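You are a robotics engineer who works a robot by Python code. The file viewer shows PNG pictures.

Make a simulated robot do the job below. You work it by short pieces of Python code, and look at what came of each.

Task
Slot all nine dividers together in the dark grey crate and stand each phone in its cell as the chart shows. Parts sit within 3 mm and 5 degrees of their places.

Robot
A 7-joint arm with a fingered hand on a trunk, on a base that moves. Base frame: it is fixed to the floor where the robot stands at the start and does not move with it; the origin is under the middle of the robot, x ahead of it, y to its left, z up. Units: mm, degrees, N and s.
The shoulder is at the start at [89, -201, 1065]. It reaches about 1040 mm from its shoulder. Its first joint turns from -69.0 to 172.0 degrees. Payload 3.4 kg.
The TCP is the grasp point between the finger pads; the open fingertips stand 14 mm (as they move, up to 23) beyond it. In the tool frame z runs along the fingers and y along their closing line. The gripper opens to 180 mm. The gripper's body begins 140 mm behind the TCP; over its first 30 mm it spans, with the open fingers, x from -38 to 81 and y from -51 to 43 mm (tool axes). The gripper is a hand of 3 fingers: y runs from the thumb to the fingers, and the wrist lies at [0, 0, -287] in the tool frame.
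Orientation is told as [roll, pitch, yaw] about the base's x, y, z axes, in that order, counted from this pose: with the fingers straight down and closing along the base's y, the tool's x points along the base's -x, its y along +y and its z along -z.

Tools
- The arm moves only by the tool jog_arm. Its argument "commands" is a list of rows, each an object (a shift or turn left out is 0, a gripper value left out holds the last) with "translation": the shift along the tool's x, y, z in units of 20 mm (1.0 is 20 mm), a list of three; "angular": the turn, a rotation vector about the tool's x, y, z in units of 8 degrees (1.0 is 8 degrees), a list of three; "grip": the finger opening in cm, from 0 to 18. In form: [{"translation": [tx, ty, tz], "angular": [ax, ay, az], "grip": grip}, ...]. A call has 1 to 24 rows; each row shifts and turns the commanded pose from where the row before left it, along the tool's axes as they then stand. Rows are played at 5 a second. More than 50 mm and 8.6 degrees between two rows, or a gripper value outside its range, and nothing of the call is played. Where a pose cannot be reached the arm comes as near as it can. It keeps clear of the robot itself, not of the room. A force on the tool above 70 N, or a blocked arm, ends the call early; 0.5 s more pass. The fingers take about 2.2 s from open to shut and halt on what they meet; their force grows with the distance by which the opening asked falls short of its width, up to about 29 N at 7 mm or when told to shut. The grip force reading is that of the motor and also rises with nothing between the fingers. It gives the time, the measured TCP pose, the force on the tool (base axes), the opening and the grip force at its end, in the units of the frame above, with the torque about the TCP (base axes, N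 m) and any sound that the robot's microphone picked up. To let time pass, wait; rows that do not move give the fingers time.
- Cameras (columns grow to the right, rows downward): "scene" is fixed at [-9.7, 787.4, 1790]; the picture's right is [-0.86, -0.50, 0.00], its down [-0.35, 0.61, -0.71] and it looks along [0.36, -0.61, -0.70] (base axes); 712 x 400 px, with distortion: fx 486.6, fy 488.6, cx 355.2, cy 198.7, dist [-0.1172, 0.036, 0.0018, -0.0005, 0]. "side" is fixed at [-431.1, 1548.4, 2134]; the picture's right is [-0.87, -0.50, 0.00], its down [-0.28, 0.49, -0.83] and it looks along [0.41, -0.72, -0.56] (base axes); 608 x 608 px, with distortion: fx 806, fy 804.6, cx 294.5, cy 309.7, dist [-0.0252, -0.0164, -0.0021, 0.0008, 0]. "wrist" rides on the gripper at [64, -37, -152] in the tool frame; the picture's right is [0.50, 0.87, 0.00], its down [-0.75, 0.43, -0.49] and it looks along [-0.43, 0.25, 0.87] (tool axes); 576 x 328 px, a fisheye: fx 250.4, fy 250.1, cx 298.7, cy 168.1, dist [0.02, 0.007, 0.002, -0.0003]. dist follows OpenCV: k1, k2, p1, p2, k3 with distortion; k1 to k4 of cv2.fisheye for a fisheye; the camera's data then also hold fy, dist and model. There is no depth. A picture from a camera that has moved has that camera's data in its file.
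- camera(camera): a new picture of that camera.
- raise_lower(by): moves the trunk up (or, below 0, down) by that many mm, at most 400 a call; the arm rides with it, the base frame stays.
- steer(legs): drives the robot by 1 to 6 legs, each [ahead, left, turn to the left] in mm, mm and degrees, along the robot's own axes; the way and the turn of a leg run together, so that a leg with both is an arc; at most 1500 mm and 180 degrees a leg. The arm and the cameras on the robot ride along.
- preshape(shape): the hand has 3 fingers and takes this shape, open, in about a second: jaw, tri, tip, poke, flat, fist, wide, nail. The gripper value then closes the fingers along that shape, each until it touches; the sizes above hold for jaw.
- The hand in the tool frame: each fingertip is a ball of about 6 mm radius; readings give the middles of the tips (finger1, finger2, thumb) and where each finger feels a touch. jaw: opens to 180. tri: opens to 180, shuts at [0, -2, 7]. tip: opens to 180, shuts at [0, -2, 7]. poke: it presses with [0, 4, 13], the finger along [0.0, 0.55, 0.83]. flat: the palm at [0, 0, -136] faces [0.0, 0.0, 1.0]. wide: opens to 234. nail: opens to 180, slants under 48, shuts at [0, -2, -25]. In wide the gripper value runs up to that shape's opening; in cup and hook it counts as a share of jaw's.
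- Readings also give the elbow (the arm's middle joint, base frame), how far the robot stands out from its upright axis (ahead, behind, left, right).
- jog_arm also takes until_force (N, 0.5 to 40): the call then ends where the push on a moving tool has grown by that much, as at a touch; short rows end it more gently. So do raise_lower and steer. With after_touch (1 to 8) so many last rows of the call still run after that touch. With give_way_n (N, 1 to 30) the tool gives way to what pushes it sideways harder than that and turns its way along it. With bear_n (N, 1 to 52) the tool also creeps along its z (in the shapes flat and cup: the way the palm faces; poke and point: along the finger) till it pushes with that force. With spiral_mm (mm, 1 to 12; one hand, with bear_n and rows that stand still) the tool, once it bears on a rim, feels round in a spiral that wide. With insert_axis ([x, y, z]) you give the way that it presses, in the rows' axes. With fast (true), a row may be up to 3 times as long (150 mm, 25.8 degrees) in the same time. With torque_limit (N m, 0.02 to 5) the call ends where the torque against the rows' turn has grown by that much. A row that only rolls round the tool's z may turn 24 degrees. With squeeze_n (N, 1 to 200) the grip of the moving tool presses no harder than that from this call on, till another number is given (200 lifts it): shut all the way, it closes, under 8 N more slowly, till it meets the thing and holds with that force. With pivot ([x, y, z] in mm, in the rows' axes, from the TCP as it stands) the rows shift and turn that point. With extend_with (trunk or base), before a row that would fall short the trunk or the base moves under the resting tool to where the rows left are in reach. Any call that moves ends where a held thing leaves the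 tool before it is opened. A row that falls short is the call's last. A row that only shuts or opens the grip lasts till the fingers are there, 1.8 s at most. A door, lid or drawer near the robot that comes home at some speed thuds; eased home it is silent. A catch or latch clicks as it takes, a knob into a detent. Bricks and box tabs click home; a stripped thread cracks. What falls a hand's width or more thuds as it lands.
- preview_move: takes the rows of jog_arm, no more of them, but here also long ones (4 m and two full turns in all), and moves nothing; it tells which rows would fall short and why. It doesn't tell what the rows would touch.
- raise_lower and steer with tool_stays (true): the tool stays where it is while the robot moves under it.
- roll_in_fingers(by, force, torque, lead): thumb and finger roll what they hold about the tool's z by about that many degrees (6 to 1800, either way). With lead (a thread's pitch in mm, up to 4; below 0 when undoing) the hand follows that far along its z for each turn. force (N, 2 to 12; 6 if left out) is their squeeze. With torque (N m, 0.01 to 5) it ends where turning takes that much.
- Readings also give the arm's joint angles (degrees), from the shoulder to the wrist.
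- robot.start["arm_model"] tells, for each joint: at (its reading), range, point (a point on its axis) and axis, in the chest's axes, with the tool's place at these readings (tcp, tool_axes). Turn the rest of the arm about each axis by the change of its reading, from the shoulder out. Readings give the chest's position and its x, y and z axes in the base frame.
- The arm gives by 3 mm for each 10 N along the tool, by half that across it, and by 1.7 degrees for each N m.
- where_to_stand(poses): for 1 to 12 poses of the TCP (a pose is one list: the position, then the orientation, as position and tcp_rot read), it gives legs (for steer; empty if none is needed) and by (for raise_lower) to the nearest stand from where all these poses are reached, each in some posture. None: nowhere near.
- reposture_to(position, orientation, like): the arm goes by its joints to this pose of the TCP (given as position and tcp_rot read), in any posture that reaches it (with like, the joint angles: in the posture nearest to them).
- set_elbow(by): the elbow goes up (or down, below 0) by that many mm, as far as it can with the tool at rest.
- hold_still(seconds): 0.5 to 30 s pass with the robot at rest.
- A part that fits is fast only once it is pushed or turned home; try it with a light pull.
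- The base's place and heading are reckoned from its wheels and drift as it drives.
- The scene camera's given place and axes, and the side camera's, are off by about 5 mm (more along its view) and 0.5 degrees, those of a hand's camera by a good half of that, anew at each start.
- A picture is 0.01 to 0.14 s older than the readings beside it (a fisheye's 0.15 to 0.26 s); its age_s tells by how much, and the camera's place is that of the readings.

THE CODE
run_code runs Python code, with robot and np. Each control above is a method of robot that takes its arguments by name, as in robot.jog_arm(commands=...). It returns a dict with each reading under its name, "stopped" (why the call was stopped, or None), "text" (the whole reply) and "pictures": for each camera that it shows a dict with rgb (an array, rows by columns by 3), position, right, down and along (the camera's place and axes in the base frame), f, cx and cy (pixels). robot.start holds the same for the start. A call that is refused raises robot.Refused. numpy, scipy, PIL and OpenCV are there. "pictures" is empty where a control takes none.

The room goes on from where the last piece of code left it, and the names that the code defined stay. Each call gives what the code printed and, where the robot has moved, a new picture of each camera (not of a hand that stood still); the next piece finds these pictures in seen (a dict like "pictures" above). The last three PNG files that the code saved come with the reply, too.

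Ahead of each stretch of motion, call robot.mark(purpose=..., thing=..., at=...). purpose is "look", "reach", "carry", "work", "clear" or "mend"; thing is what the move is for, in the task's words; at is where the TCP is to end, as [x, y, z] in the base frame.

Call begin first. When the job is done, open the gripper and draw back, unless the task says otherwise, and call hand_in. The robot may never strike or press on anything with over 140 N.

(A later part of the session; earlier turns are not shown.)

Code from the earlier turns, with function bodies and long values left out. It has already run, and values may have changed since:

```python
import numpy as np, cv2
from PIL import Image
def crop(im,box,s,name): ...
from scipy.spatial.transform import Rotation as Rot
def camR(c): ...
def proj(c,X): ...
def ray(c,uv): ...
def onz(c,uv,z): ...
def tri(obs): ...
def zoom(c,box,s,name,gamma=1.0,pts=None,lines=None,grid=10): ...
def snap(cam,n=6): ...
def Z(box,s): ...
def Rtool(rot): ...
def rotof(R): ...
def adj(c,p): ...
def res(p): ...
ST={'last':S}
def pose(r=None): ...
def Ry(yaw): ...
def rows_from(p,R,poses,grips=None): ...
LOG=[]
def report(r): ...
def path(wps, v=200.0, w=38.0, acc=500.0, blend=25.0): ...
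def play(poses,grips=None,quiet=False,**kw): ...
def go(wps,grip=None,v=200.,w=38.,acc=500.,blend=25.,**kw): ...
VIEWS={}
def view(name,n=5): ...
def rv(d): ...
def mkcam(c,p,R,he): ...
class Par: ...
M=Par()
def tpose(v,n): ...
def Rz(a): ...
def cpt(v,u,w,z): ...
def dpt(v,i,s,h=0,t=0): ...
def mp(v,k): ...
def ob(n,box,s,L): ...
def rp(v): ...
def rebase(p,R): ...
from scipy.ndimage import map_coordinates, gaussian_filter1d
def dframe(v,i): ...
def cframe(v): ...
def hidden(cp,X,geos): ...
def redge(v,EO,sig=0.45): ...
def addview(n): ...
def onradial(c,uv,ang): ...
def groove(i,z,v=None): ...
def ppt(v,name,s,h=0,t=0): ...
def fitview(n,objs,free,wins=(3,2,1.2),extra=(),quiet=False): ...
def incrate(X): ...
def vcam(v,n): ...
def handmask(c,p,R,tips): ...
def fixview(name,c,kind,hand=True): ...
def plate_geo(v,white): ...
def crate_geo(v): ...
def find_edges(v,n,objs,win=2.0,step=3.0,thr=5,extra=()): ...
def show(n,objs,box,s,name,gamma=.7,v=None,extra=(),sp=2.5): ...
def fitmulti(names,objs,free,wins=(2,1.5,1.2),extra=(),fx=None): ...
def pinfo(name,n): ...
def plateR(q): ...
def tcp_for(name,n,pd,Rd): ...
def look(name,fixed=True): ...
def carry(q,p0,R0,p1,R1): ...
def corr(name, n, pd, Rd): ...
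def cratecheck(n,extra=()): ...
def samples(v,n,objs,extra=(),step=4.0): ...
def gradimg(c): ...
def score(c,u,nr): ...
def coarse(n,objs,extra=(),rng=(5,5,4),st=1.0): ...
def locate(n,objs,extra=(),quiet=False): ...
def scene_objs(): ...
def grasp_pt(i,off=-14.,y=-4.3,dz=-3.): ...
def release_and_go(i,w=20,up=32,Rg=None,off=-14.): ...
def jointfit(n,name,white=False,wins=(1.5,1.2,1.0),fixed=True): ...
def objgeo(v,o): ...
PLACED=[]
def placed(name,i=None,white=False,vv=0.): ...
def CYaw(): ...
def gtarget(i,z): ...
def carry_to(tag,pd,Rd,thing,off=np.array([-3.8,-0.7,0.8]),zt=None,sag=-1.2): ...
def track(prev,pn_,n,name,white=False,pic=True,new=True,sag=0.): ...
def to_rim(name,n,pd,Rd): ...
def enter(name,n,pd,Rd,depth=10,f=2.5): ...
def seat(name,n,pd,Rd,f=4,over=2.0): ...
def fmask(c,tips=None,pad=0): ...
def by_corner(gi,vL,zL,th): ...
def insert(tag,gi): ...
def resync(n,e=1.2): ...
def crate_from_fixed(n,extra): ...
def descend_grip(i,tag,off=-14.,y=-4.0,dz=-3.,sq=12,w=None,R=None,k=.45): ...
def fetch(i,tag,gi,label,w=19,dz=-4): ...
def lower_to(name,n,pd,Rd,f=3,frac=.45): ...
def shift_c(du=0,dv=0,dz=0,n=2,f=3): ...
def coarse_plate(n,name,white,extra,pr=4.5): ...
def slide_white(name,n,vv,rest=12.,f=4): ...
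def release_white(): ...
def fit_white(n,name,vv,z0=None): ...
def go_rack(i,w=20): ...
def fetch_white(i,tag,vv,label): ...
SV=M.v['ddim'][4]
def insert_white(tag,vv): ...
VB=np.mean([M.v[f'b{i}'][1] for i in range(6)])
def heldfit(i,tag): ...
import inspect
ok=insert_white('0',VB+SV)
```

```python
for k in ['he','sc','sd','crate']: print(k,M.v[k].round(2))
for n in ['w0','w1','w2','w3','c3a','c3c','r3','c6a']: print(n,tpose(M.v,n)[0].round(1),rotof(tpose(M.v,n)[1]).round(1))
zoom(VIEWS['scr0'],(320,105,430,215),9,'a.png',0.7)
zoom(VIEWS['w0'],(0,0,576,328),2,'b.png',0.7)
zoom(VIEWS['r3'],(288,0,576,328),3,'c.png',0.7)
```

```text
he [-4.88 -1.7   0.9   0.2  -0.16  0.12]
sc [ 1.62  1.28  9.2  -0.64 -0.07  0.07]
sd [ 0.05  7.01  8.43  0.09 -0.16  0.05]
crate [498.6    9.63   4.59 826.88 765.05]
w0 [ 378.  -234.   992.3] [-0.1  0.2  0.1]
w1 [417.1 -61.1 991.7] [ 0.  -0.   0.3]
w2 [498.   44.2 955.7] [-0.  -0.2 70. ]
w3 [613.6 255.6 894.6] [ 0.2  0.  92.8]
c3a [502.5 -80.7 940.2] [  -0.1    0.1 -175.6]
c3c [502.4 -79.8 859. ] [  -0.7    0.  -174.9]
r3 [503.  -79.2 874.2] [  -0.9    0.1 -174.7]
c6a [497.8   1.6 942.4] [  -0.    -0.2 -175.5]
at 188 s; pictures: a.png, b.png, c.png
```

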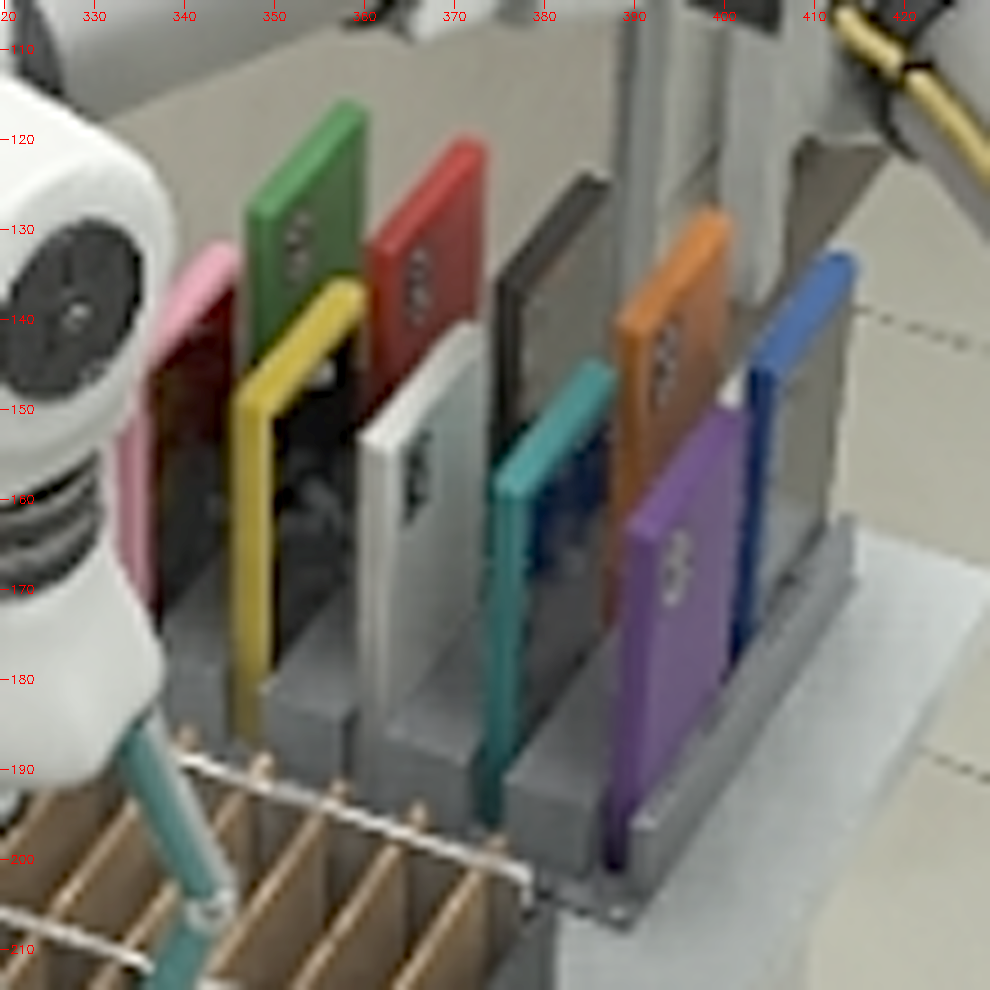

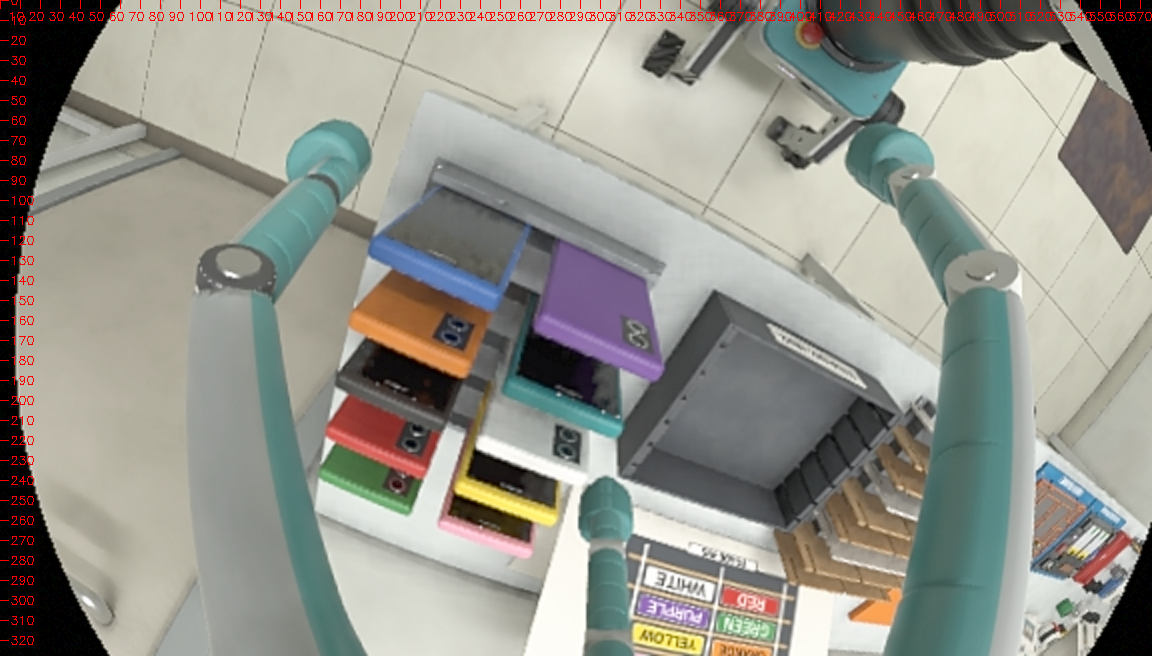

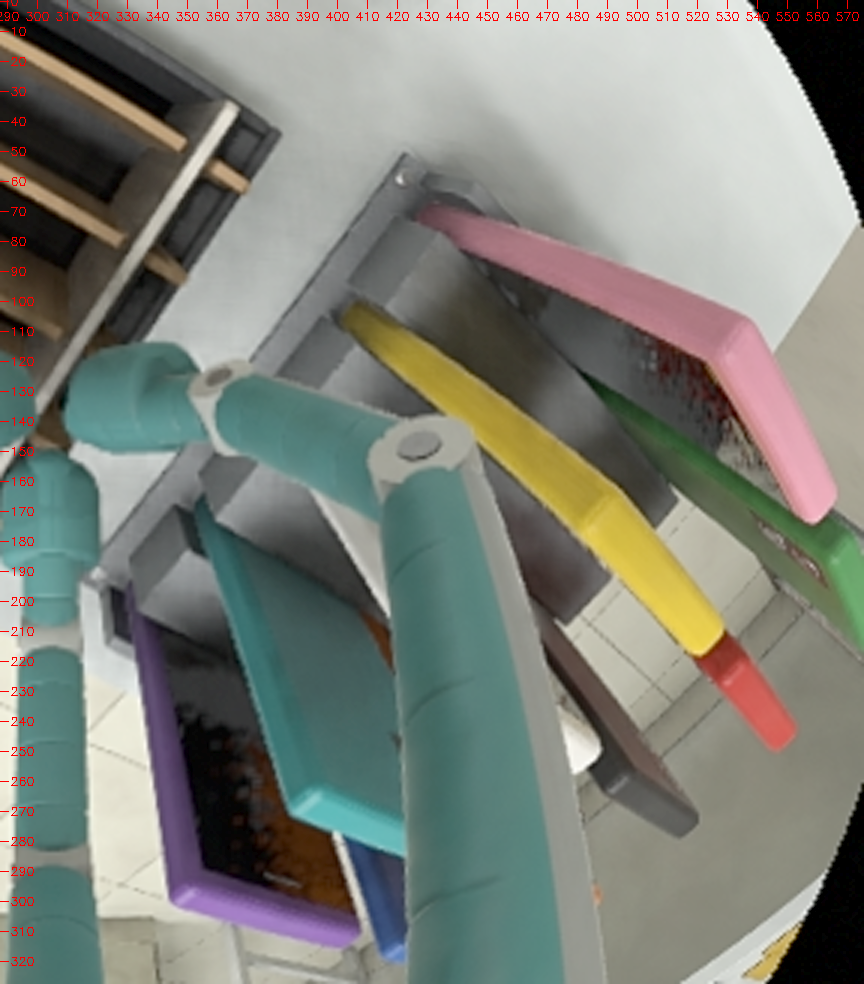

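```python
# fold the hand-eye offset into he (cameras stay the same)
if 'HEFIX' not in globals():
    e=np.array([-1.05,2.05,0]); 
    for n,c in VIEWS.items():
        if 'fixed' not in c and 'v'+n in M.v:
            p,R=tpose(M.v,n); M.v['v'+n][:3]-=R@e
    M.v['he'][:3]+=e; HEFIX=True
M.add('pdim',[11.5,72,150,2.5],[2,2,3,1.5])
_objgeo1=globals().get('_objgeo1',objgeo)
def objgeo(v,o):
    if o[0]=='ph':
        q=v[o[1]]; T,W,Hh,r=v['pdim']; return q[:3],plateR(q),np.zeros((0,2,3)),np.array([[[-T/2,-W/2,-Hh],[T/2,W/2,0]]])
    return _objgeo1(v,o)
PE=[]  # (axis, sign vector)
for ax in range(3):
    o_=[k for k in range(3) if k!=ax]
    for s0 in(-1,1):
        for s1 in(-1,1):
            s=np.zeros(3); s[o_[0]]=s0; s[o_[1]]=s1; PE.append((ax,s))
PAX=np.array([np.eye(3)[a] for a,s in PE]); PS=np.array([s for a,s in PE])
def ppts(v,name,cp,ei,t):
    q=v[name]; T,W,Hh,r=v['pdim']; R=plateR(q); h=np.array([T/2-r,W/2-r,Hh/2-r]); c0=q[:3]-R[:,2]*Hh/2
    X=(PS[ei]+PAX[ei]*t[:,None])*h; c=(cp-c0)@R; d=X-c
    n=np.cross(PAX[ei],d); n/=np.linalg.norm(n,axis=1)[:,None]; n*=np.sign((n*PS[ei]).sum(1))[:,None]
    ok=((n*PS[ei])>=-0.02).all(1)
    return (X+r*n)@R.T+c0,PAX[ei]@R.T,ok
def psamples(v,n,name,occ,step=2.5,zmin=800):
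    c=VIEWS[n]; cam=vcam(v,n); cp=cam['position']
    if 'mask' not in c: c['mask']=fmask(c)
    hh,ww=c['mask'].shape; ei=[];ts=[]
    A=proj(cam,ppts(v,name,cp,np.arange(12),-np.ones(12))[0]); B=proj(cam,ppts(v,name,cp,np.arange(12),np.ones(12))[0])
    for k in range(12):
        m=int(np.clip(np.linalg.norm(A[k]-B[k])/step,1,60)); ei+=[k]*m; ts+=list(((np.arange(m)+.5)/m*2-1)*.97)
    ei=np.array(ei);ts=np.array(ts); X,T,ok=ppts(v,name,cp,ei,ts); u=proj(cam,X)
    geos=[objgeo(v,o) for o in occ if o!=('ph',name)]
    ok&=(u[:,0]>6)&(u[:,0]<ww-7)&(u[:,1]>6)&(u[:,1]<hh-7)&(X[:,2]>zmin)&~hidden(cp,X,geos)
    if 'fixed' not in c: ok&=np.hypot(u[:,0]-298.7,u[:,1]-168)<278
    ok[ok]&=c['mask'][u[ok,1].astype(int),u[ok,0].astype(int)]==0
    ei,ts,X,T,u=ei[ok],ts[ok],X[ok],T[ok],u[ok]
    if not len(X): return ei,ts,X,u,u,cam
    tg=proj(cam,X+T*.5)-u; tg/=np.linalg.norm(tg,axis=1)[:,None]
    return ei,ts,X,u,np.stack([-tg[:,1],tg[:,0]],1),cam
def pfind(v,n,names,occ,win=2.,thr=5):
    c=VIEWS[n]; out=[]
    if 'spl' not in c:
        from scipy.ndimage import spline_filter
        c['spl']=[spline_filter(c['rgb'][...,ch].astype(float),3) for ch in range(3)]
    for name in names:
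        ei,ts,X,u,nr,cam=psamples(v,n,name,occ,step=2.5 if 'fixed' not in c else 1.5)
        if not len(X): continue
        tg=np.stack([nr[:,1],-nr[:,0]],1); s=np.arange(-win-1.5,win+1.51,.125); pr=0
        for k in(-1,0,1):
            G=u[:,None,:]+s[None,:,None]*nr[:,None,:]+k*.7*tg[:,None,:]
            pr=pr+np.stack([map_coordinates(c['spl'][ch],[G[...,1],G[...,0]],order=3,mode='nearest',prefilter=False) for ch in range(3)],-1)/3
        g=np.linalg.norm(gaussian_filter1d(pr,2.5,axis=1,order=1),axis=2)*8/np.sqrt(3); keep=[];off=[]
        for j,gg in enumerate(g):
            pk=np.where((gg[1:-1]>gg[:-2])&(gg[1:-1]>=gg[2:])&(gg[1:-1]>thr)&(np.abs(s[1:-1])<=win))[0]+1
            if not len(pk): continue
            pk=pk[gg[pk]>0.3*gg[pk].max()]; k=pk[np.argmin(np.abs(s[pk]))]
            keep.append(j); off.append(s[k]+.125*.5*(gg[k-1]-gg[k+1])/(gg[k-1]-2*gg[k]+gg[k+1]))
        if keep:
            keep=np.array(keep); out.append(dict(n=n,name=name,ei=ei[keep],t=ts[keep],u=u[keep]+nr[keep]*np.array(off)[:,None],nr=nr[keep],tot=len(X)))
    return out
def pres(v,EO,sw=.5,sf=.7):
    C={};r=[np.zeros(0)]
    for e in EO:
        if e['n'] not in C: C[e['n']]=vcam(v,e['n'])
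        cam=C[e['n']]; X=ppts(v,e['name'],cam['position'],e['ei'],e['t'])[0]
        r.append(((proj(cam,X)-e['u'])*e['nr']).sum(1)/(sf if 'fixed' in VIEWS[e['n']] else sw))
    return np.concatenate(r)
def pshow(n,names,occ,box,s,file,gamma=.7,objs=()):
    c=VIEWS[n]; x0,y0,x1,y1=box
    if objs: show(n,list(objs),box,s,file,gamma,extra=[o for o in occ if o not in objs]); o=np.array(Image.open(file))
    else: o=cv2.resize(c['rgb'][y0:y1,x0:x1],None,fx=s,fy=s,interpolation=cv2.INTER_CUBIC); o=(255*(o/255.)**gamma).astype(np.uint8).copy()
    for name in names:
        for p in psamples(M.v,n,name,occ,step=max(1.,7/s))[3]: cv2.circle(o,(int(round((p[0]-x0+.5)*s-.5)),int(round((p[1]-y0+.5)*s-.5))),1,(0,255,0),-1)
    Image.fromarray(o).save(file)
P0=dict(purple=(430,-204),teal=(475,-202),white=(522,-199),yellow=(567,-198),pink=(613,-195),blue=(435,-298),orange=(481,-296),black=(527,-294),red=(572,-292),green=(618,-290))
PH=list(P0)
for k,(x,y) in P0.items(): M.add(k,[x+1,y+1,920,3,0,0],[4,4,3,2,1.5,.5])
def allobjs(): return scene_objs()+[('ph',k) for k in PH]
OCC=[('ph',k) for k in PH]
pshow('w0',PH,OCC,(140,70,350,290),5,'a.png'); pshow('r3',PH,OCC,(310,30,576,328),4,'b.png'); pshow('scr0',PH,OCC,(320,105,430,215),9,'c.png')
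```

```text
at 188 s; pictures: a.png, b.png, c.png
```

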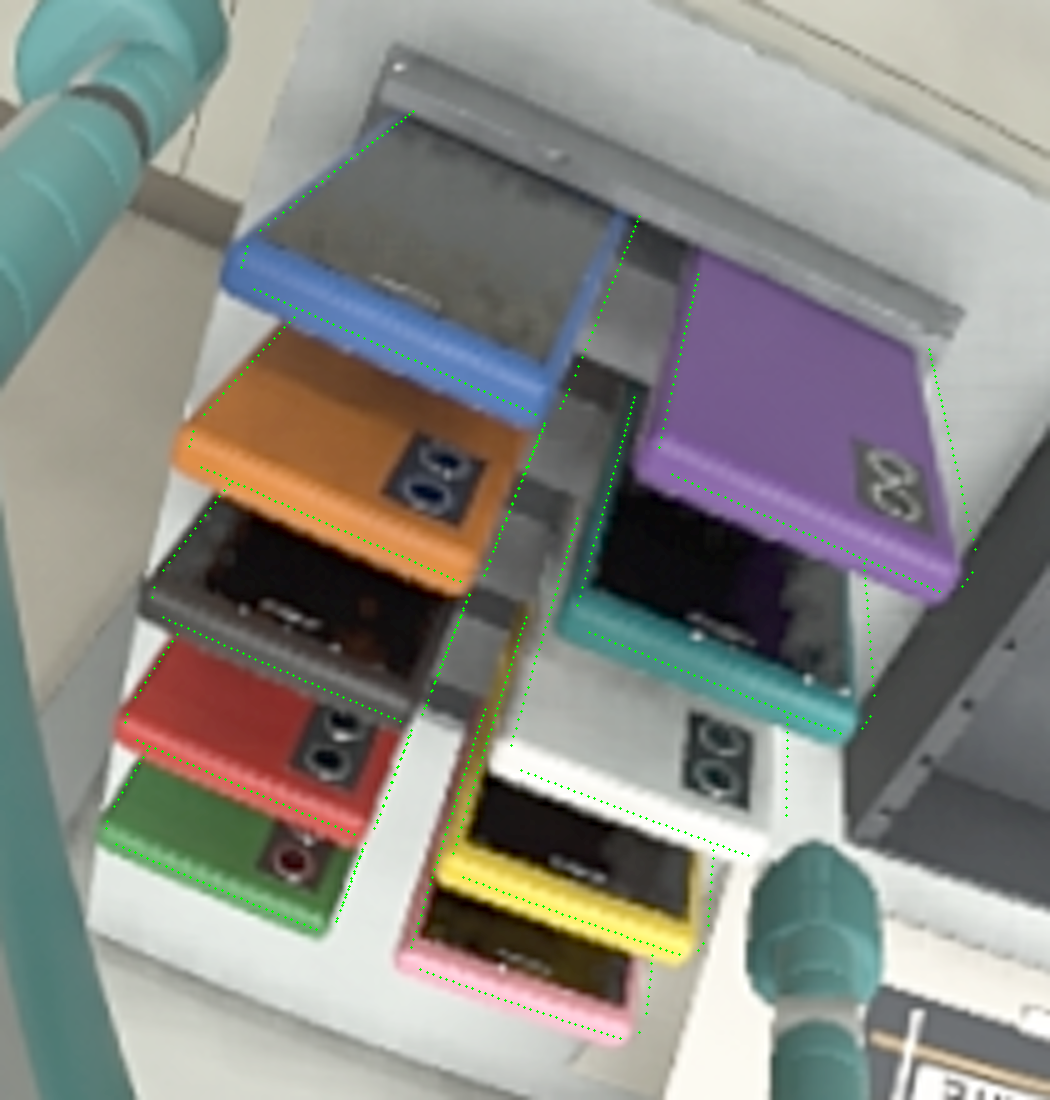

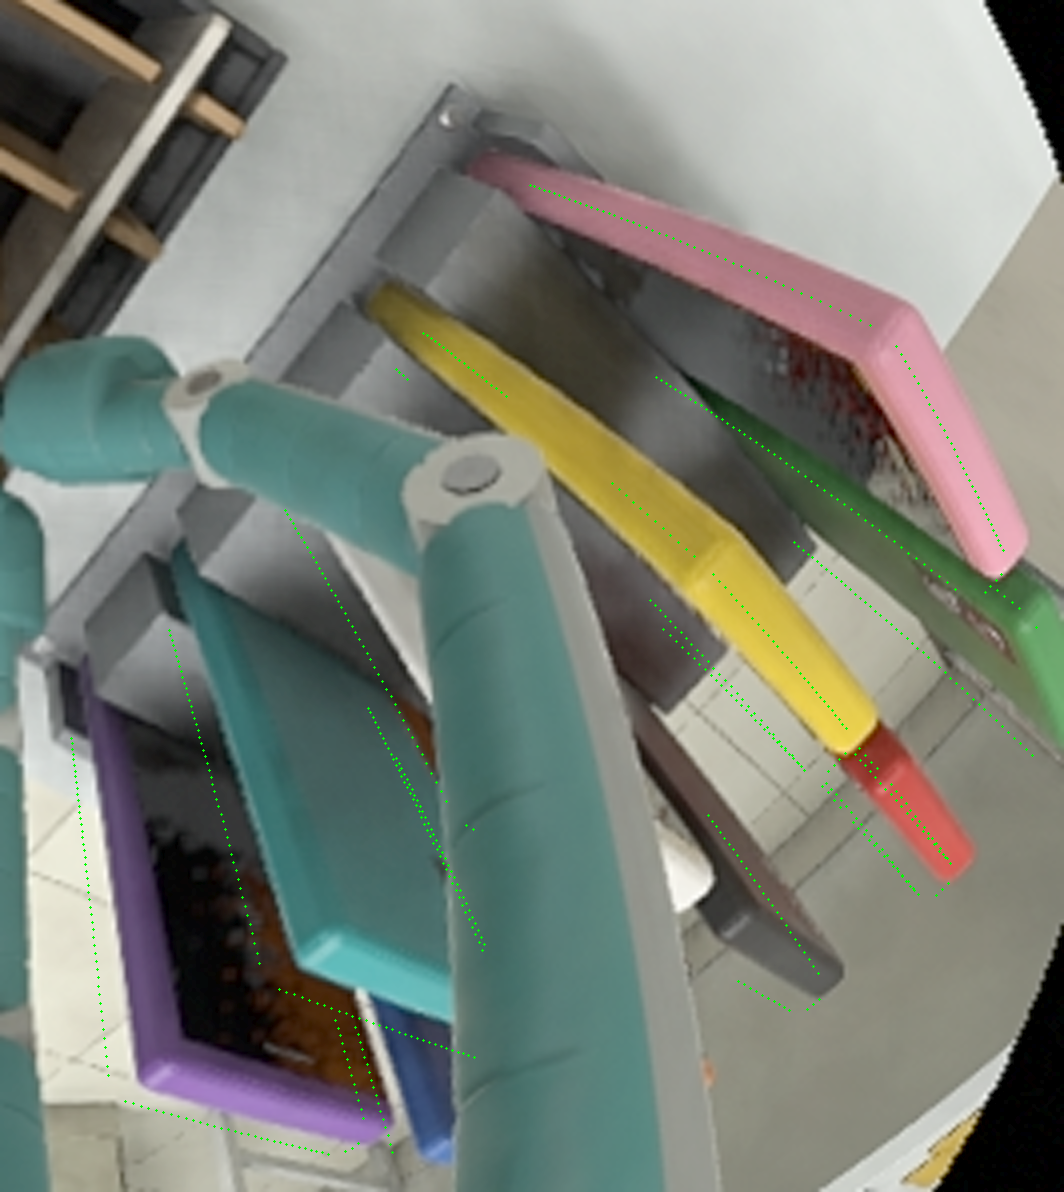

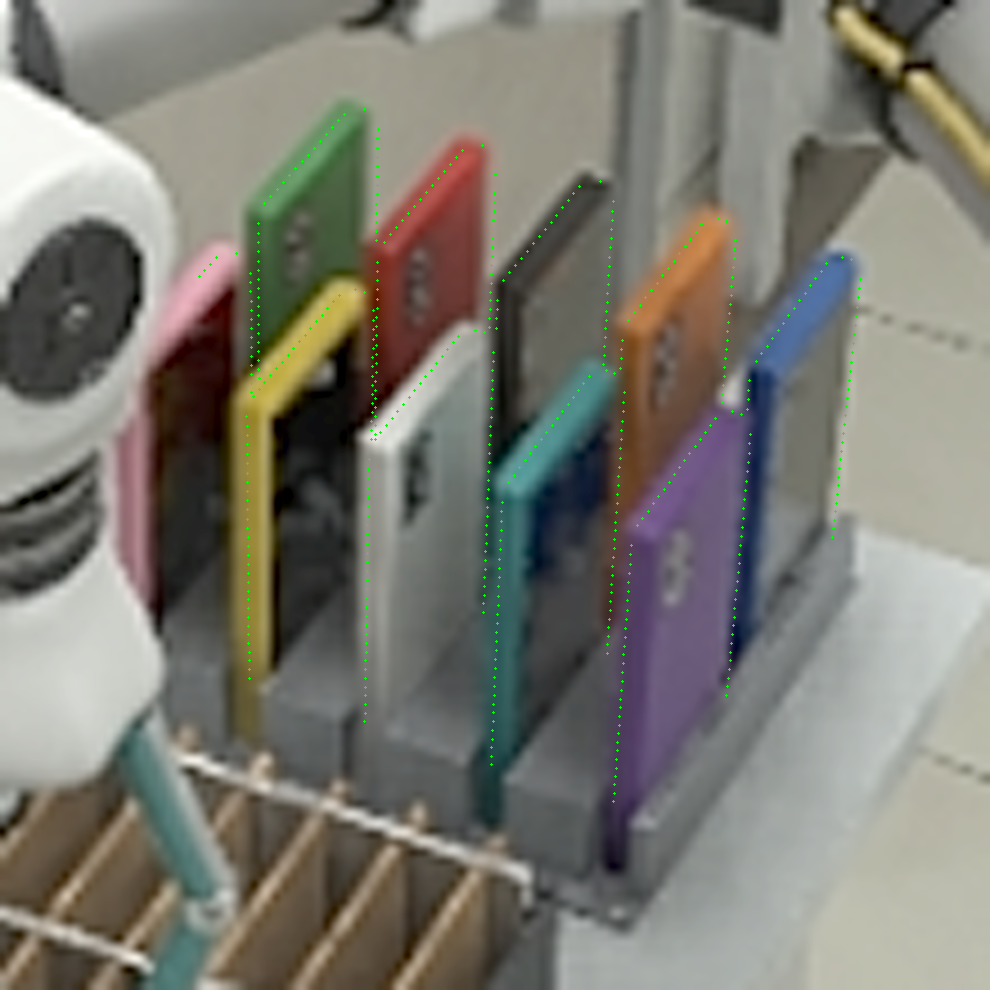

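```python
def pcoarse(views,names,occ,rng=(3,3,2),st=(1,1,1),c0=(0,0,0),zmin=800):
    S=[]
    for n in views:
        L=[psamples(M.v,n,k,occ,step=3 if 'fixed' not in VIEWS[n] else 1.5,zmin=zmin) for k in names]; L=[l for l in L if len(l[0])]
        if L: S.append((VIEWS[n],np.concatenate([l[2] for l in L]),np.concatenate([l[4] for l in L]),L[0][5]))
    best=[]
    for dx in np.arange(-rng[0],rng[0]+.01,st[0]):
        for dy in np.arange(-rng[1],rng[1]+.01,st[1]):
            for dz in np.arange(-rng[2],rng[2]+.01,st[2]):
                d=np.array([dx,dy,dz])+c0; best.append((sum(score(c,proj(cam,X+d),nr)*len(X) for c,X,nr,cam in S),tuple(d)))
    return np.array(max(best)[1])
VW=['w0','w1','r3','c3a','c3b','c3c','c6a','c6d','r0','c0c']; VF=['scr0','sdr0','sc0','sd0']
ORD=[['purple','teal','white','yellow','pink'],['blue','orange','black','red','green']]
for j in(0,1):
    for i,k in enumerate(ORD[j]): M.v[k][:2]=np.array([431,-203.5])+(Rz(3)@[46*i,-94*j,0])[:2]
d=pcoarse(['w0','r3','c3a','scr0','sdr0'],PH,OCC,rng=(4,4,3),c0=(5,-2,0)); print(d)
for k in PH: M.v[k][:3]+=d; M.add(k,M.v[k],[3,3,3,1.5,1.0,.3])
import time; t0=time.time()
for w_ in(2.5,1.8,1.2):
    EO=sum([pfind(M.v,n,PH,allobjs(),win=w_*(.6 if 'fixed' in VIEWS[n] else 1)) for n in VW+VF],[])
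    M.solve(lambda v:pres(v,EO),PH+['pdim'],nfev=6)
print(time.time()-t0,M.v['pdim'].round(2))
for k in PH: print(k,M.v[k].round(2))
for n in VW+VF:
    E=[e for e in EO if e['n']==n]
    if E: print(n,sum(len(e['t']) for e in E),sum(e['tot'] for e in E),np.median(np.abs(pres(M.v,E,1,1))).round(2))
pshow('w0',PH,OCC,(140,70,350,290),5,'a.png'); pshow('r3',PH,OCC,(310,30,576,328),4,'b.png'); pshow('scr0',PH,OCC,(320,105,430,215),9,'c.png')
```

```text
[ 5. -2.  0.]
69.18703937530518 [ 13.16  74.39 150.02   4.4 ]
purple [ 435.2  -205.97  920.25    2.57   -0.15    0.09]
teal [ 481.42 -204.26  920.37    2.54    0.25   -0.32]
white [ 527.85 -200.91  920.13    3.26   -0.29    0.03]
yellow [ 574.17 -198.57  920.05    3.14   -0.28    0.02]
pink [ 620.21 -196.41  920.28    3.09    0.19    0.09]
blue [ 440.04 -300.55  920.23    2.76    0.31   -0.12]
orange [ 486.45 -298.02  920.11    3.02   -0.11   -0.07]
black [ 532.92 -295.7   919.95    2.62    0.08    0.02]
red [ 579.02 -293.03  919.92    2.93   -0.34   -0.35]
green [ 625.34 -290.88  919.81    2.92   -0.55   -0.17]
w0 462 474 0.19
w1 303 308 0.18
r3 396 475 0.63
c3a 370 391 0.19
c3b 406 427 0.2
c3c 424 453 0.24
c6a 302 321 0.21
c6d 317 319 0.18
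r0 282 291 0.15
c0c 272 272 0.17
scr0 297 321 0.25
sdr0 296 317 0.2
sc0 331 349 0.24
sd0 331 356 0.22
at 188 s; pictures: a.png, b.png, c.png
```

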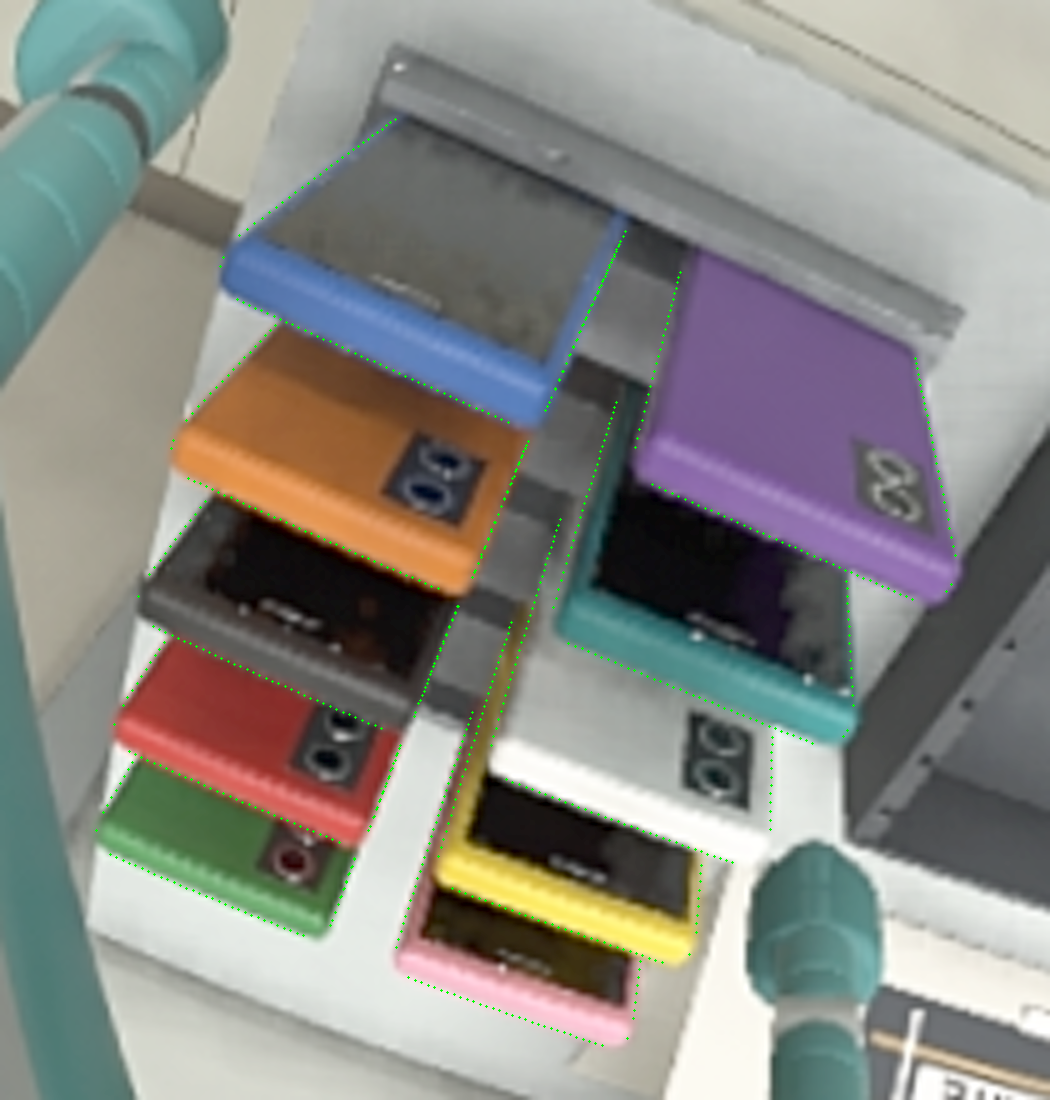

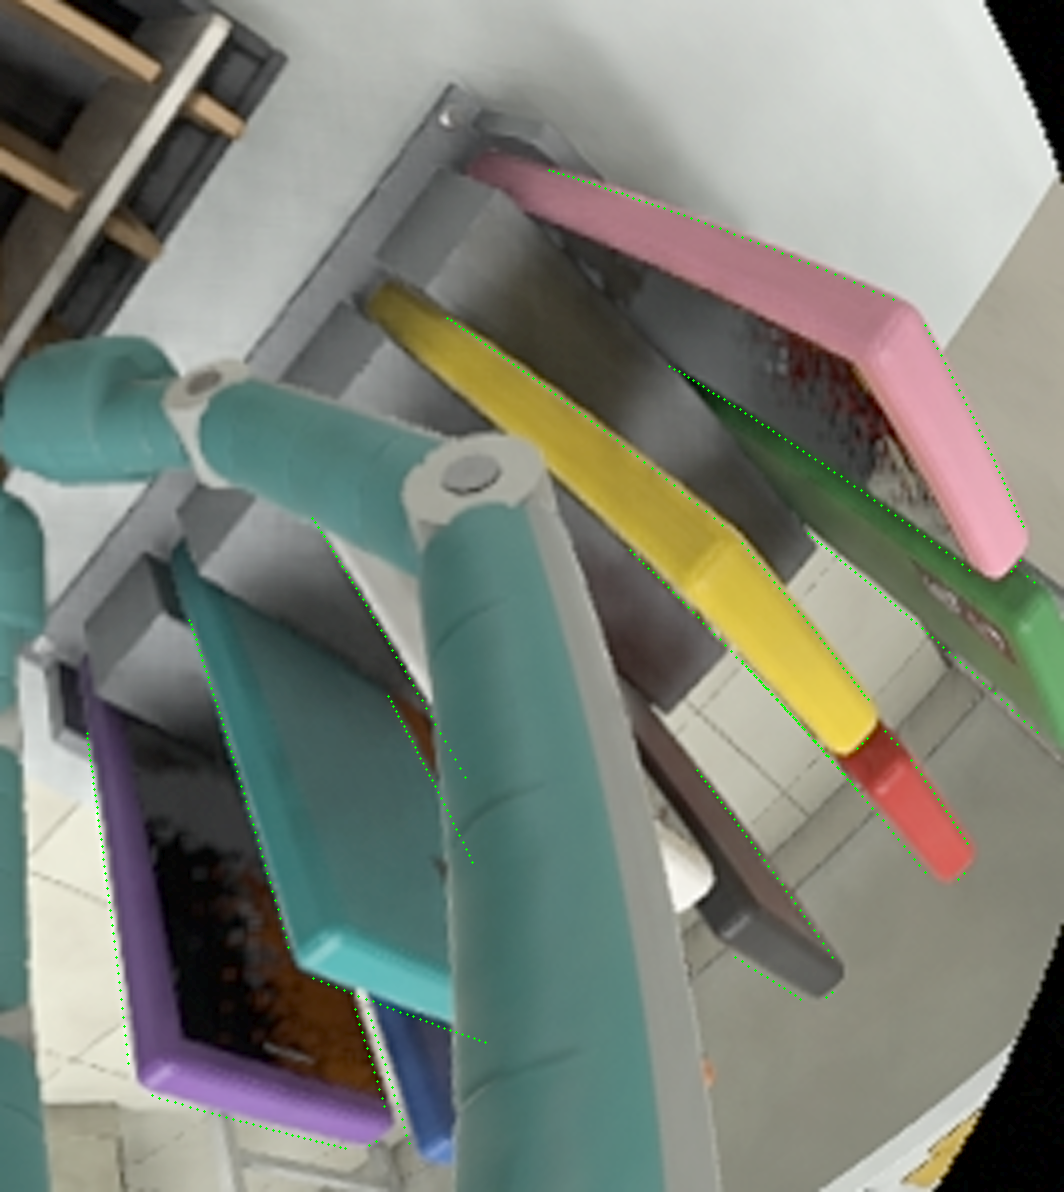

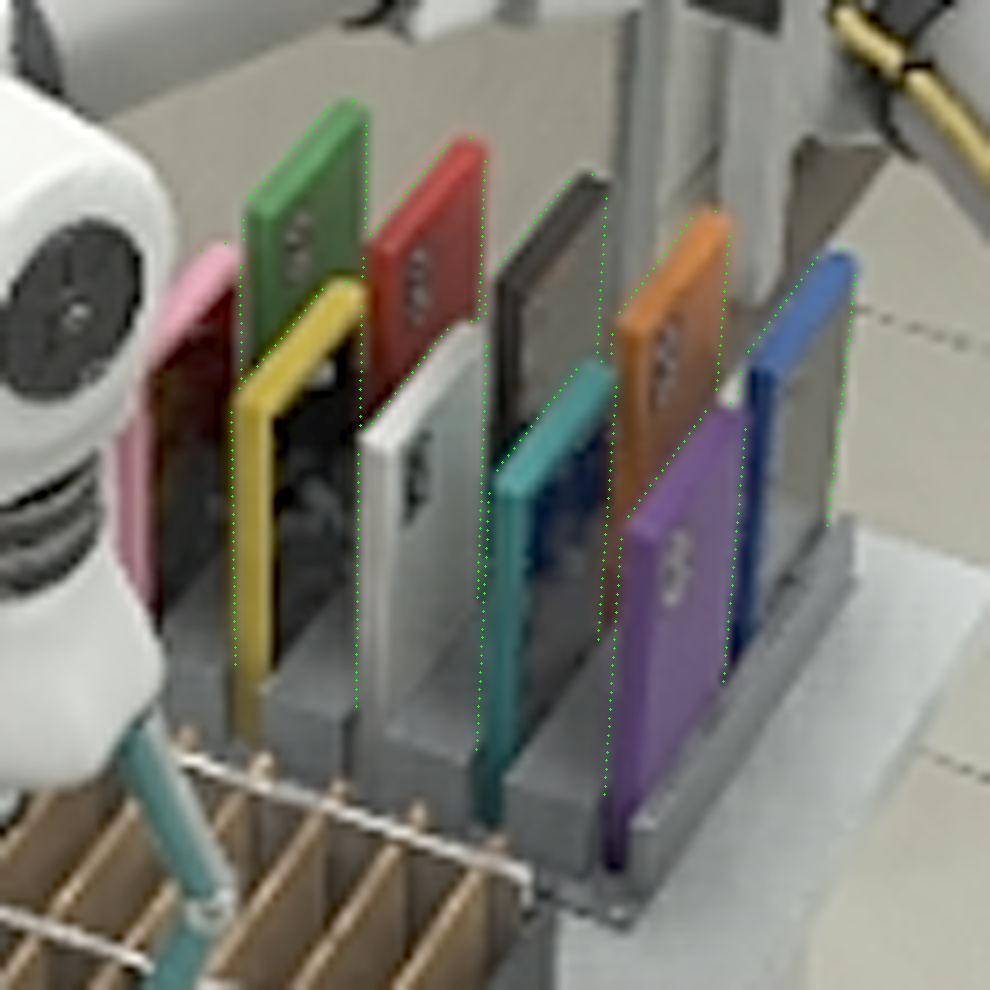

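```python
seenw={}
for l in LOG:
    r=l['r']; seenw[round(r['width'])]=(r['width'],r['fingertips'],r['finger_force'])
for k in sorted(seenw): print(seenw[k])
t0=time.time()
VW2=['w0','w1','r3','c3a','c3c','c6d']
for w_ in(1.2,):
    EO=sum([pfind(M.v,n,PH,allobjs(),win=w_*(.6 if 'fixed' in VIEWS[n] else 1)) for n in VW2+['scr0','sdr0']],[])
    M.pr['vr3']=(M.v['vr3'].copy(),np.array([1,1,1,.2,.2,.2]))
    M.solve(lambda v:pres(v,EO),['pdim','vr3'],nfev=8)
print(time.time()-t0,M.v['pdim'].round(2),M.sd['pdim'].round(2),M.v['vr3'].round(2))
for n in VW2:
    E=[e for e in EO if e['n']==n]
    if E: print(n,sum(len(e['t']) for e in E),sum(e['tot'] for e in E),np.median(np.abs(pres(M.v,E,1,1))).round(2))
```

```text
(1.3, [[5.8, 4.0, 6.9], [-4.3, 3.9, 7.2], [0.9, -5.6, 7.0]], 12.2)
(2.5, [[5.4, 4.3, 6.1], [-3.3, 4.6, 5.9], [-0.3, -6.9, 7.0]], 12.3)
(2.8, [[5.1, 3.9, 7.1], [-3.3, 4.6, 5.9], [-0.3, -6.9, 7.0]], 11.9)
(3.9, [[3.8, 1.9, 5.6], [-5.2, 2.2, 5.5], [-0.1, -7.8, 7.2]], 14.1)
(4.9, [[3.3, 2.5, 6.0], [-3.0, 2.7, 6.2], [-0.5, -7.2, 5.8]], 13.5)
(10.6, [[9.7, 6.4, 6.7], [-9.7, 5.7, 6.8], [0.0, -12.4, 6.6]], 0.0)
(12.8, [[9.7, 5.7, 7.3], [-10.9, 6.1, 7.9], [0.1, -12.3, 6.8]], 0.0)
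(15.6, [[12.5, 7.0, 6.5], [-12.2, 8.6, 7.0], [0.1, -14.0, 7.8]], 0.0)
(17.4, [[13.7, 6.7, 6.9], [-12.6, 7.0, 7.4], [-0.5, -14.6, 6.9]], 0.1)
(18.0, [[11.9, 6.8, 6.6], [-12.4, 7.8, 7.0], [-0.1, -13.9, 6.8]], 0.0)
(19.4, [[14.0, 7.5, 7.2], [-14.1, 8.7, 7.4], [-0.1, -16.9, 7.1]], 0.1)
(20.5, [[13.1, 7.7, 7.3], [-13.7, 7.4, 6.7], [0.2, -16.0, 6.5]], 0.1)
(21.3, [[15.8, 8.9, 7.2], [-15.4, 9.6, 5.7], [0.4, -17.0, 7.3]], 0.1)
(21.8, [[13.9, 8.1, 6.8], [-14.7, 8.6, 6.9], [-0.1, -15.7, 6.7]], 0.1)
(25.0, [[17.1, 9.5, 8.0], [-16.1, 8.8, 7.8], [-0.2, -18.6, 6.7]], 0.1)
4.5607850551605225 [ 13.12  74.41 150.53   4.39] [0.05 0.08 3.   0.09] [ 1.91 -3.12 -2.24  0.5   0.37  0.25]
w0 455 473 0.19
w1 303 307 0.17
r3 392 476 0.36
c3a 370 393 0.19
c3c 426 454 0.24
c6d 318 319 0.19
at 188 s; pictures: none, as the robot has not moved
```

```python
for j in(0,1):
    for i,k in enumerate(ORD[j]): M.v[k][2]=920.1; M.v[k][3]=(M.v[k][3]+2.95*2)/3; M.v[k][4]*=.3; M.v[k][5]*=.3
INRACK=list(PH); INCRATE=[]
def allobjs(): return scene_objs()+[('ph',k) for k in PH]
CELL=dict(black=(2,1),blue=(1,1),orange=(0,1),green=(-1,1),red=(-2,1),teal=(2,-1),pink=(1,-1),yellow=(0,-1),purple=(-1,-1),white=(-2,-1))
OFF=np.array([0,-2.3,2.5]); DEPTH=5.5
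def grasp_pose(k,base):
    q=M.v[k]; R=Ry(q[3]+base); return q[:3]+R[:,1]*4.2+[0,0,7-DEPTH],R
def plocate(n,names,held=None,crate=True,rng=(4,4,4),quiet=False):
    occ=allobjs(); ob=[('crate',)]+PLACED; ex=[o for o in occ if o not in ob]
    M.v['v'+n]=np.zeros(6)
    if crate=='only' or not names: M.v['v'+n][:3]=coarse(n,ob,ex)
    else: M.v['v'+n][:3]=-pcoarse([n],names,occ,rng=rng,st=(1,1,2))
    for w_ in(2.2,1.5,1.1):
        EP=pfind(M.v,n,names,occ,win=w_); EC=find_edges(M.v,n,ob,win=min(w_,1.5),step=2.5,extra=ex) if crate else []
        M.solve(lambda v:np.r_[pres(v,EP),redge(v,EC,.5) if EC else []],['v'+n],nfev=8)
    p,R=tpose(M.v,n); c=VIEWS[n]
    if not quiet:
        print({e['name']:(len(e['t']),e['tot'],float(np.median(np.abs(pres(M.v,[e],1,1))).round(2))) for e in EP},'crate',(sum(len(e['t']) for e in EC),float(np.median(np.abs(redge(M.v,EC,1))).round(2))) if EC else None)
        print(n,'tcp',p.round(2),rotof(R).round(2),'true-cmd',(p-c['cp']).round(2),np.degrees(Rot.from_matrix(R@c['cR'].T).as_rotvec()).round(2),'true-meas',(p-c['mp']).round(2))
    return p,R
pg,Rg=grasp_pose('teal',270); ph=pg-OFF+[0,0,22]
ps=path([(np.array([494,85,940.]),Ry(200)),(np.array([480,-150,972.]),Ry(262)),(ph+[0,0,18],Rg),(ph,Rg)],v=200,w=38,blend=25)
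print(len(ps)); print(robot.preview_move(commands=rows_from(ST['p'],ST['R'],ps))['text'])
print(np.array([p for p,R in ps]).round(0))
```

```text
14
every row is in reach
fingertips at the last pose, as now bent (base frame): [[490.0, -193.0, 937.0], [491.0, -213.0, 937.0], [472.0, -204.0, 937.0]]
[[ 495.   94.  882.]
 [ 494.   90.  907.]
 [ 494.   80.  936.]
 [ 492.   55.  944.]
 [ 490.   26.  948.]
 [ 489.   -3.  952.]
 [ 487.  -31.  956.]
 [ 485.  -60.  960.]
 [ 484.  -89.  964.]
 [ 482. -118.  968.]
 [ 481. -147.  970.]
 [ 483. -182.  964.]
 [ 486. -202.  951.]
 [ 486. -202.  941.]]
at 188 s; pictures: scene, wrist, side
```

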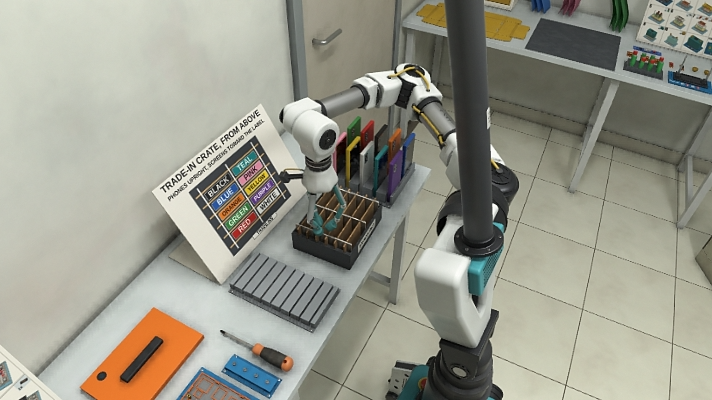

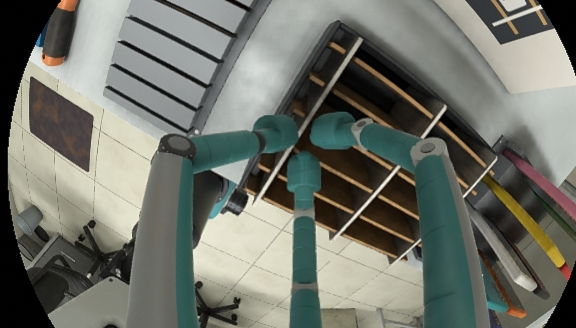

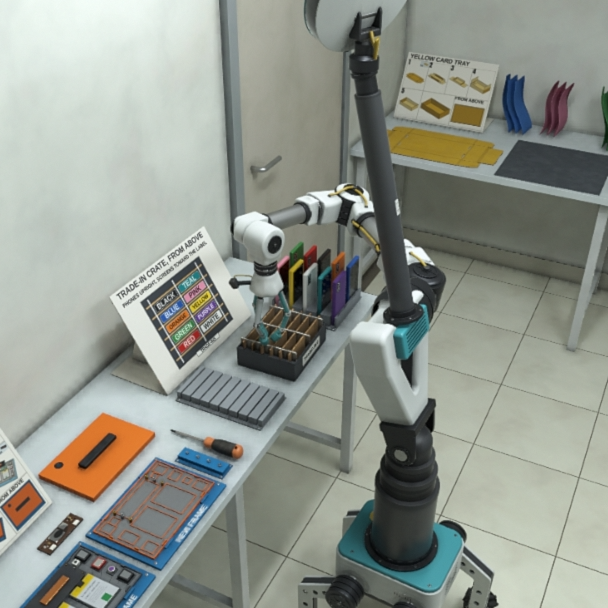

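```python
robot.mark(purpose='reach',thing='teal phone',at=pg.round(1).tolist())
r=play(ps+[ps[-1]],[None,None]+[34]*(len(ps)-1))
look('A_teal'); plocate('A_teal',PH)
pshow('A_teal',PH,allobjs(),(0,0,576,328),2,'a.png',objs=[('crate',)]+PLACED)
print(r['joint angles'],r['elbow'])
```

```text
t 191.7 pos [483.9, -203.6, 944.0] rot [-0.3, -0.1, -87.1] | meas-cmd [-1.7 -1.8  2.9] [-0.11  0.29  0.09] | F [0.2, -0.2, 0.2] T [0.01, -0.03, -0.01] w 33.9 ff 0.1 stop None
{'purple': (30, 30, 0.41), 'teal': (45, 49, 0.39), 'white': (48, 51, 0.38), 'yellow': (42, 43, 0.19), 'pink': (21, 21, 0.06), 'blue': (46, 48, 0.29), 'orange': (50, 50, 0.16), 'black': (34, 36, 0.23), 'red': (37, 37, 0.18), 'green': (40, 40, 0.11)} crate (418, 0.33)
A_teal tcp [ 484.1  -206.89  945.34] [ -0.21  -0.29 -87.04] true-cmd [-1.51 -5.14  4.24] [-0.3   0.19  0.15] true-meas [ 0.2  -3.29  1.34]
[113.5, 79.4, -74.8, 109.5, -79.5, 113.3, -150.3] [226.1, -402.9, 1088.8]
at 192 s; pictures: scene, wrist, side, a.png
```

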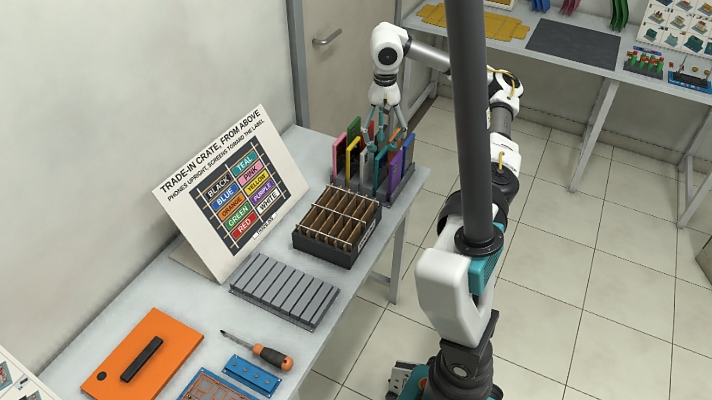

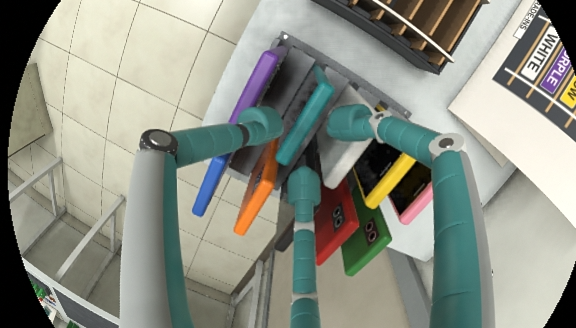

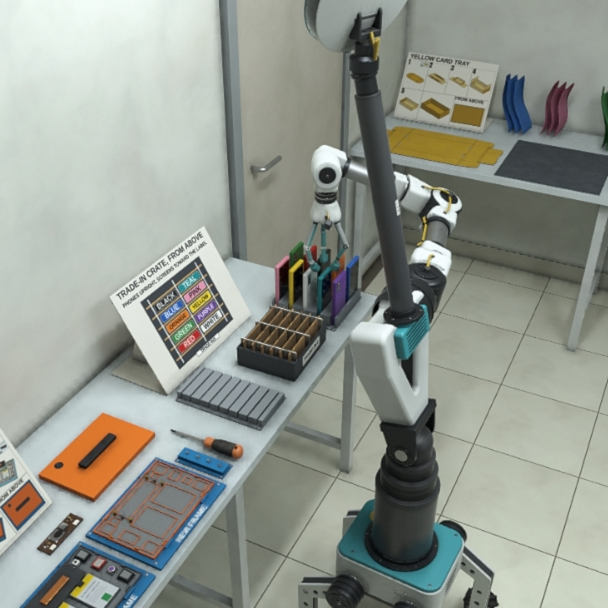

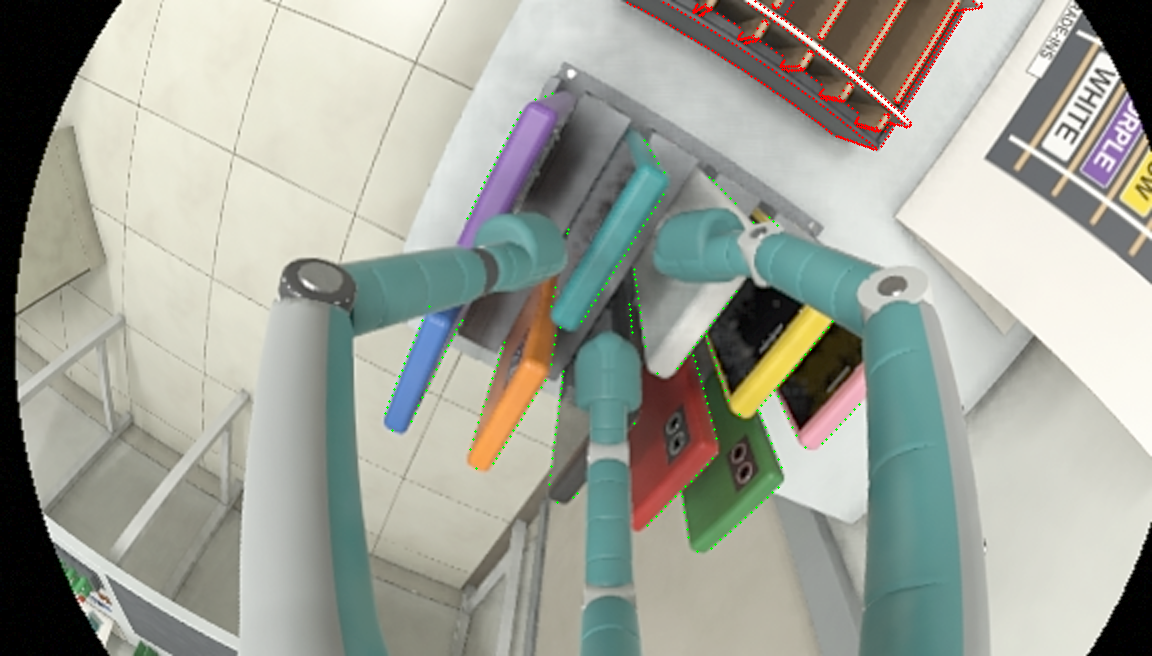

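```python
VB_=['w0','w1','c3a','c3c','c6d','A_teal']
for n in VB_[:-1]: M.pr['v'+n]=(M.v['v'+n].copy(),np.array([.5,.5,.5,.1,.1,.1]))
for k in PH: M.pr[k]=(M.v[k].copy(),np.array([2,2,.3,.4,.4,.15]))
ob=[('crate',)]+PLACED; ex=[o for o in allobjs() if o not in ob]
for w_ in(1.5,1.1):
    EO=sum([pfind(M.v,n,PH,allobjs(),win=w_*(.6 if 'fixed' in VIEWS[n] else 1)) for n in VB_+['scr0','sdr0']],[])
    EC=find_edges(M.v,'A_teal',ob,win=1.2,step=3,extra=ex)
    M.solve(lambda v:np.r_[pres(v,EO,.5,1.0),redge(v,EC,.7)],PH+['pdim']+['v'+n for n in VB_],nfev=5)
print(M.v['pdim'].round(2))
for k in PH: print(k,M.v[k].round(2))
for n in VB_+['scr0','sdr0']:
    E=[e for e in EO if e['n']==n]; print(n,np.median(np.abs(pres(M.v,E,1,1))).round(2), (M.v['v'+n]-M.pr['v'+n][0]).round(2) if 'v'+n in M.v else '')
print(np.median(np.abs(redge(M.v,EC,1))))
p,R=tpose(M.v,'A_teal'); print(p.round(2),rotof(R).round(2),(p-ST['p']).round(2),'teal in tool',((M.v['teal'][:3]-p)@R).round(2))
pshow('A_teal',PH,allobjs(),(180,20,450,290),4,'a.png',objs=ob)
```

```text
[ 12.67  73.94 150.08   3.48]
purple [ 434.92 -206.15  920.04    2.74   -0.06    0.21]
teal [ 480.84 -204.28  919.98    2.62    0.11   -0.32]
white [ 527.27 -201.63  920.16    3.36   -0.05    0.1 ]
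yellow [ 573.58 -199.26  919.96    2.77   -0.24   -0.06]
pink [ 619.56 -196.95  920.06    2.73    0.02   -0.04]
blue [ 439.74 -300.71  920.02    3.02    0.2    -0.04]
orange [ 485.88 -298.32  920.19    2.91    0.02   -0.03]
black [ 532.31 -296.1   920.01    2.73    0.18    0.06]
red [ 578.37 -293.44  920.07    2.78   -0.01    0.07]
green [ 624.55 -291.35  919.87    3.02   -0.18   -0.05]
w0 0.15 [-0.4  -0.56 -0.15  0.03 -0.08 -0.02]
w1 0.14 [ 0.21 -0.83 -0.39  0.01  0.04 -0.04]
c3a 0.13 [-0.4  -0.36 -0.09  0.   -0.03 -0.05]
c3c 0.14 [-0.32 -0.1  -0.13 -0.03 -0.03 -0.06]
c6d 0.14 [-0.32 -0.15 -0.02  0.03  0.05 -0.11]
A_teal 0.13 [-0.17 -3.67  1.36 -0.11  0.06  0.03]
scr0 0.16 
sdr0 0.16 
0.26710042959929614
[ 483.73 -207.27  945.36] [ -0.22  -0.16 -87.11] [-1.88 -5.52  4.26] teal in tool [ 3.21 -2.64 25.38]
at 192 s; pictures: a.png
```

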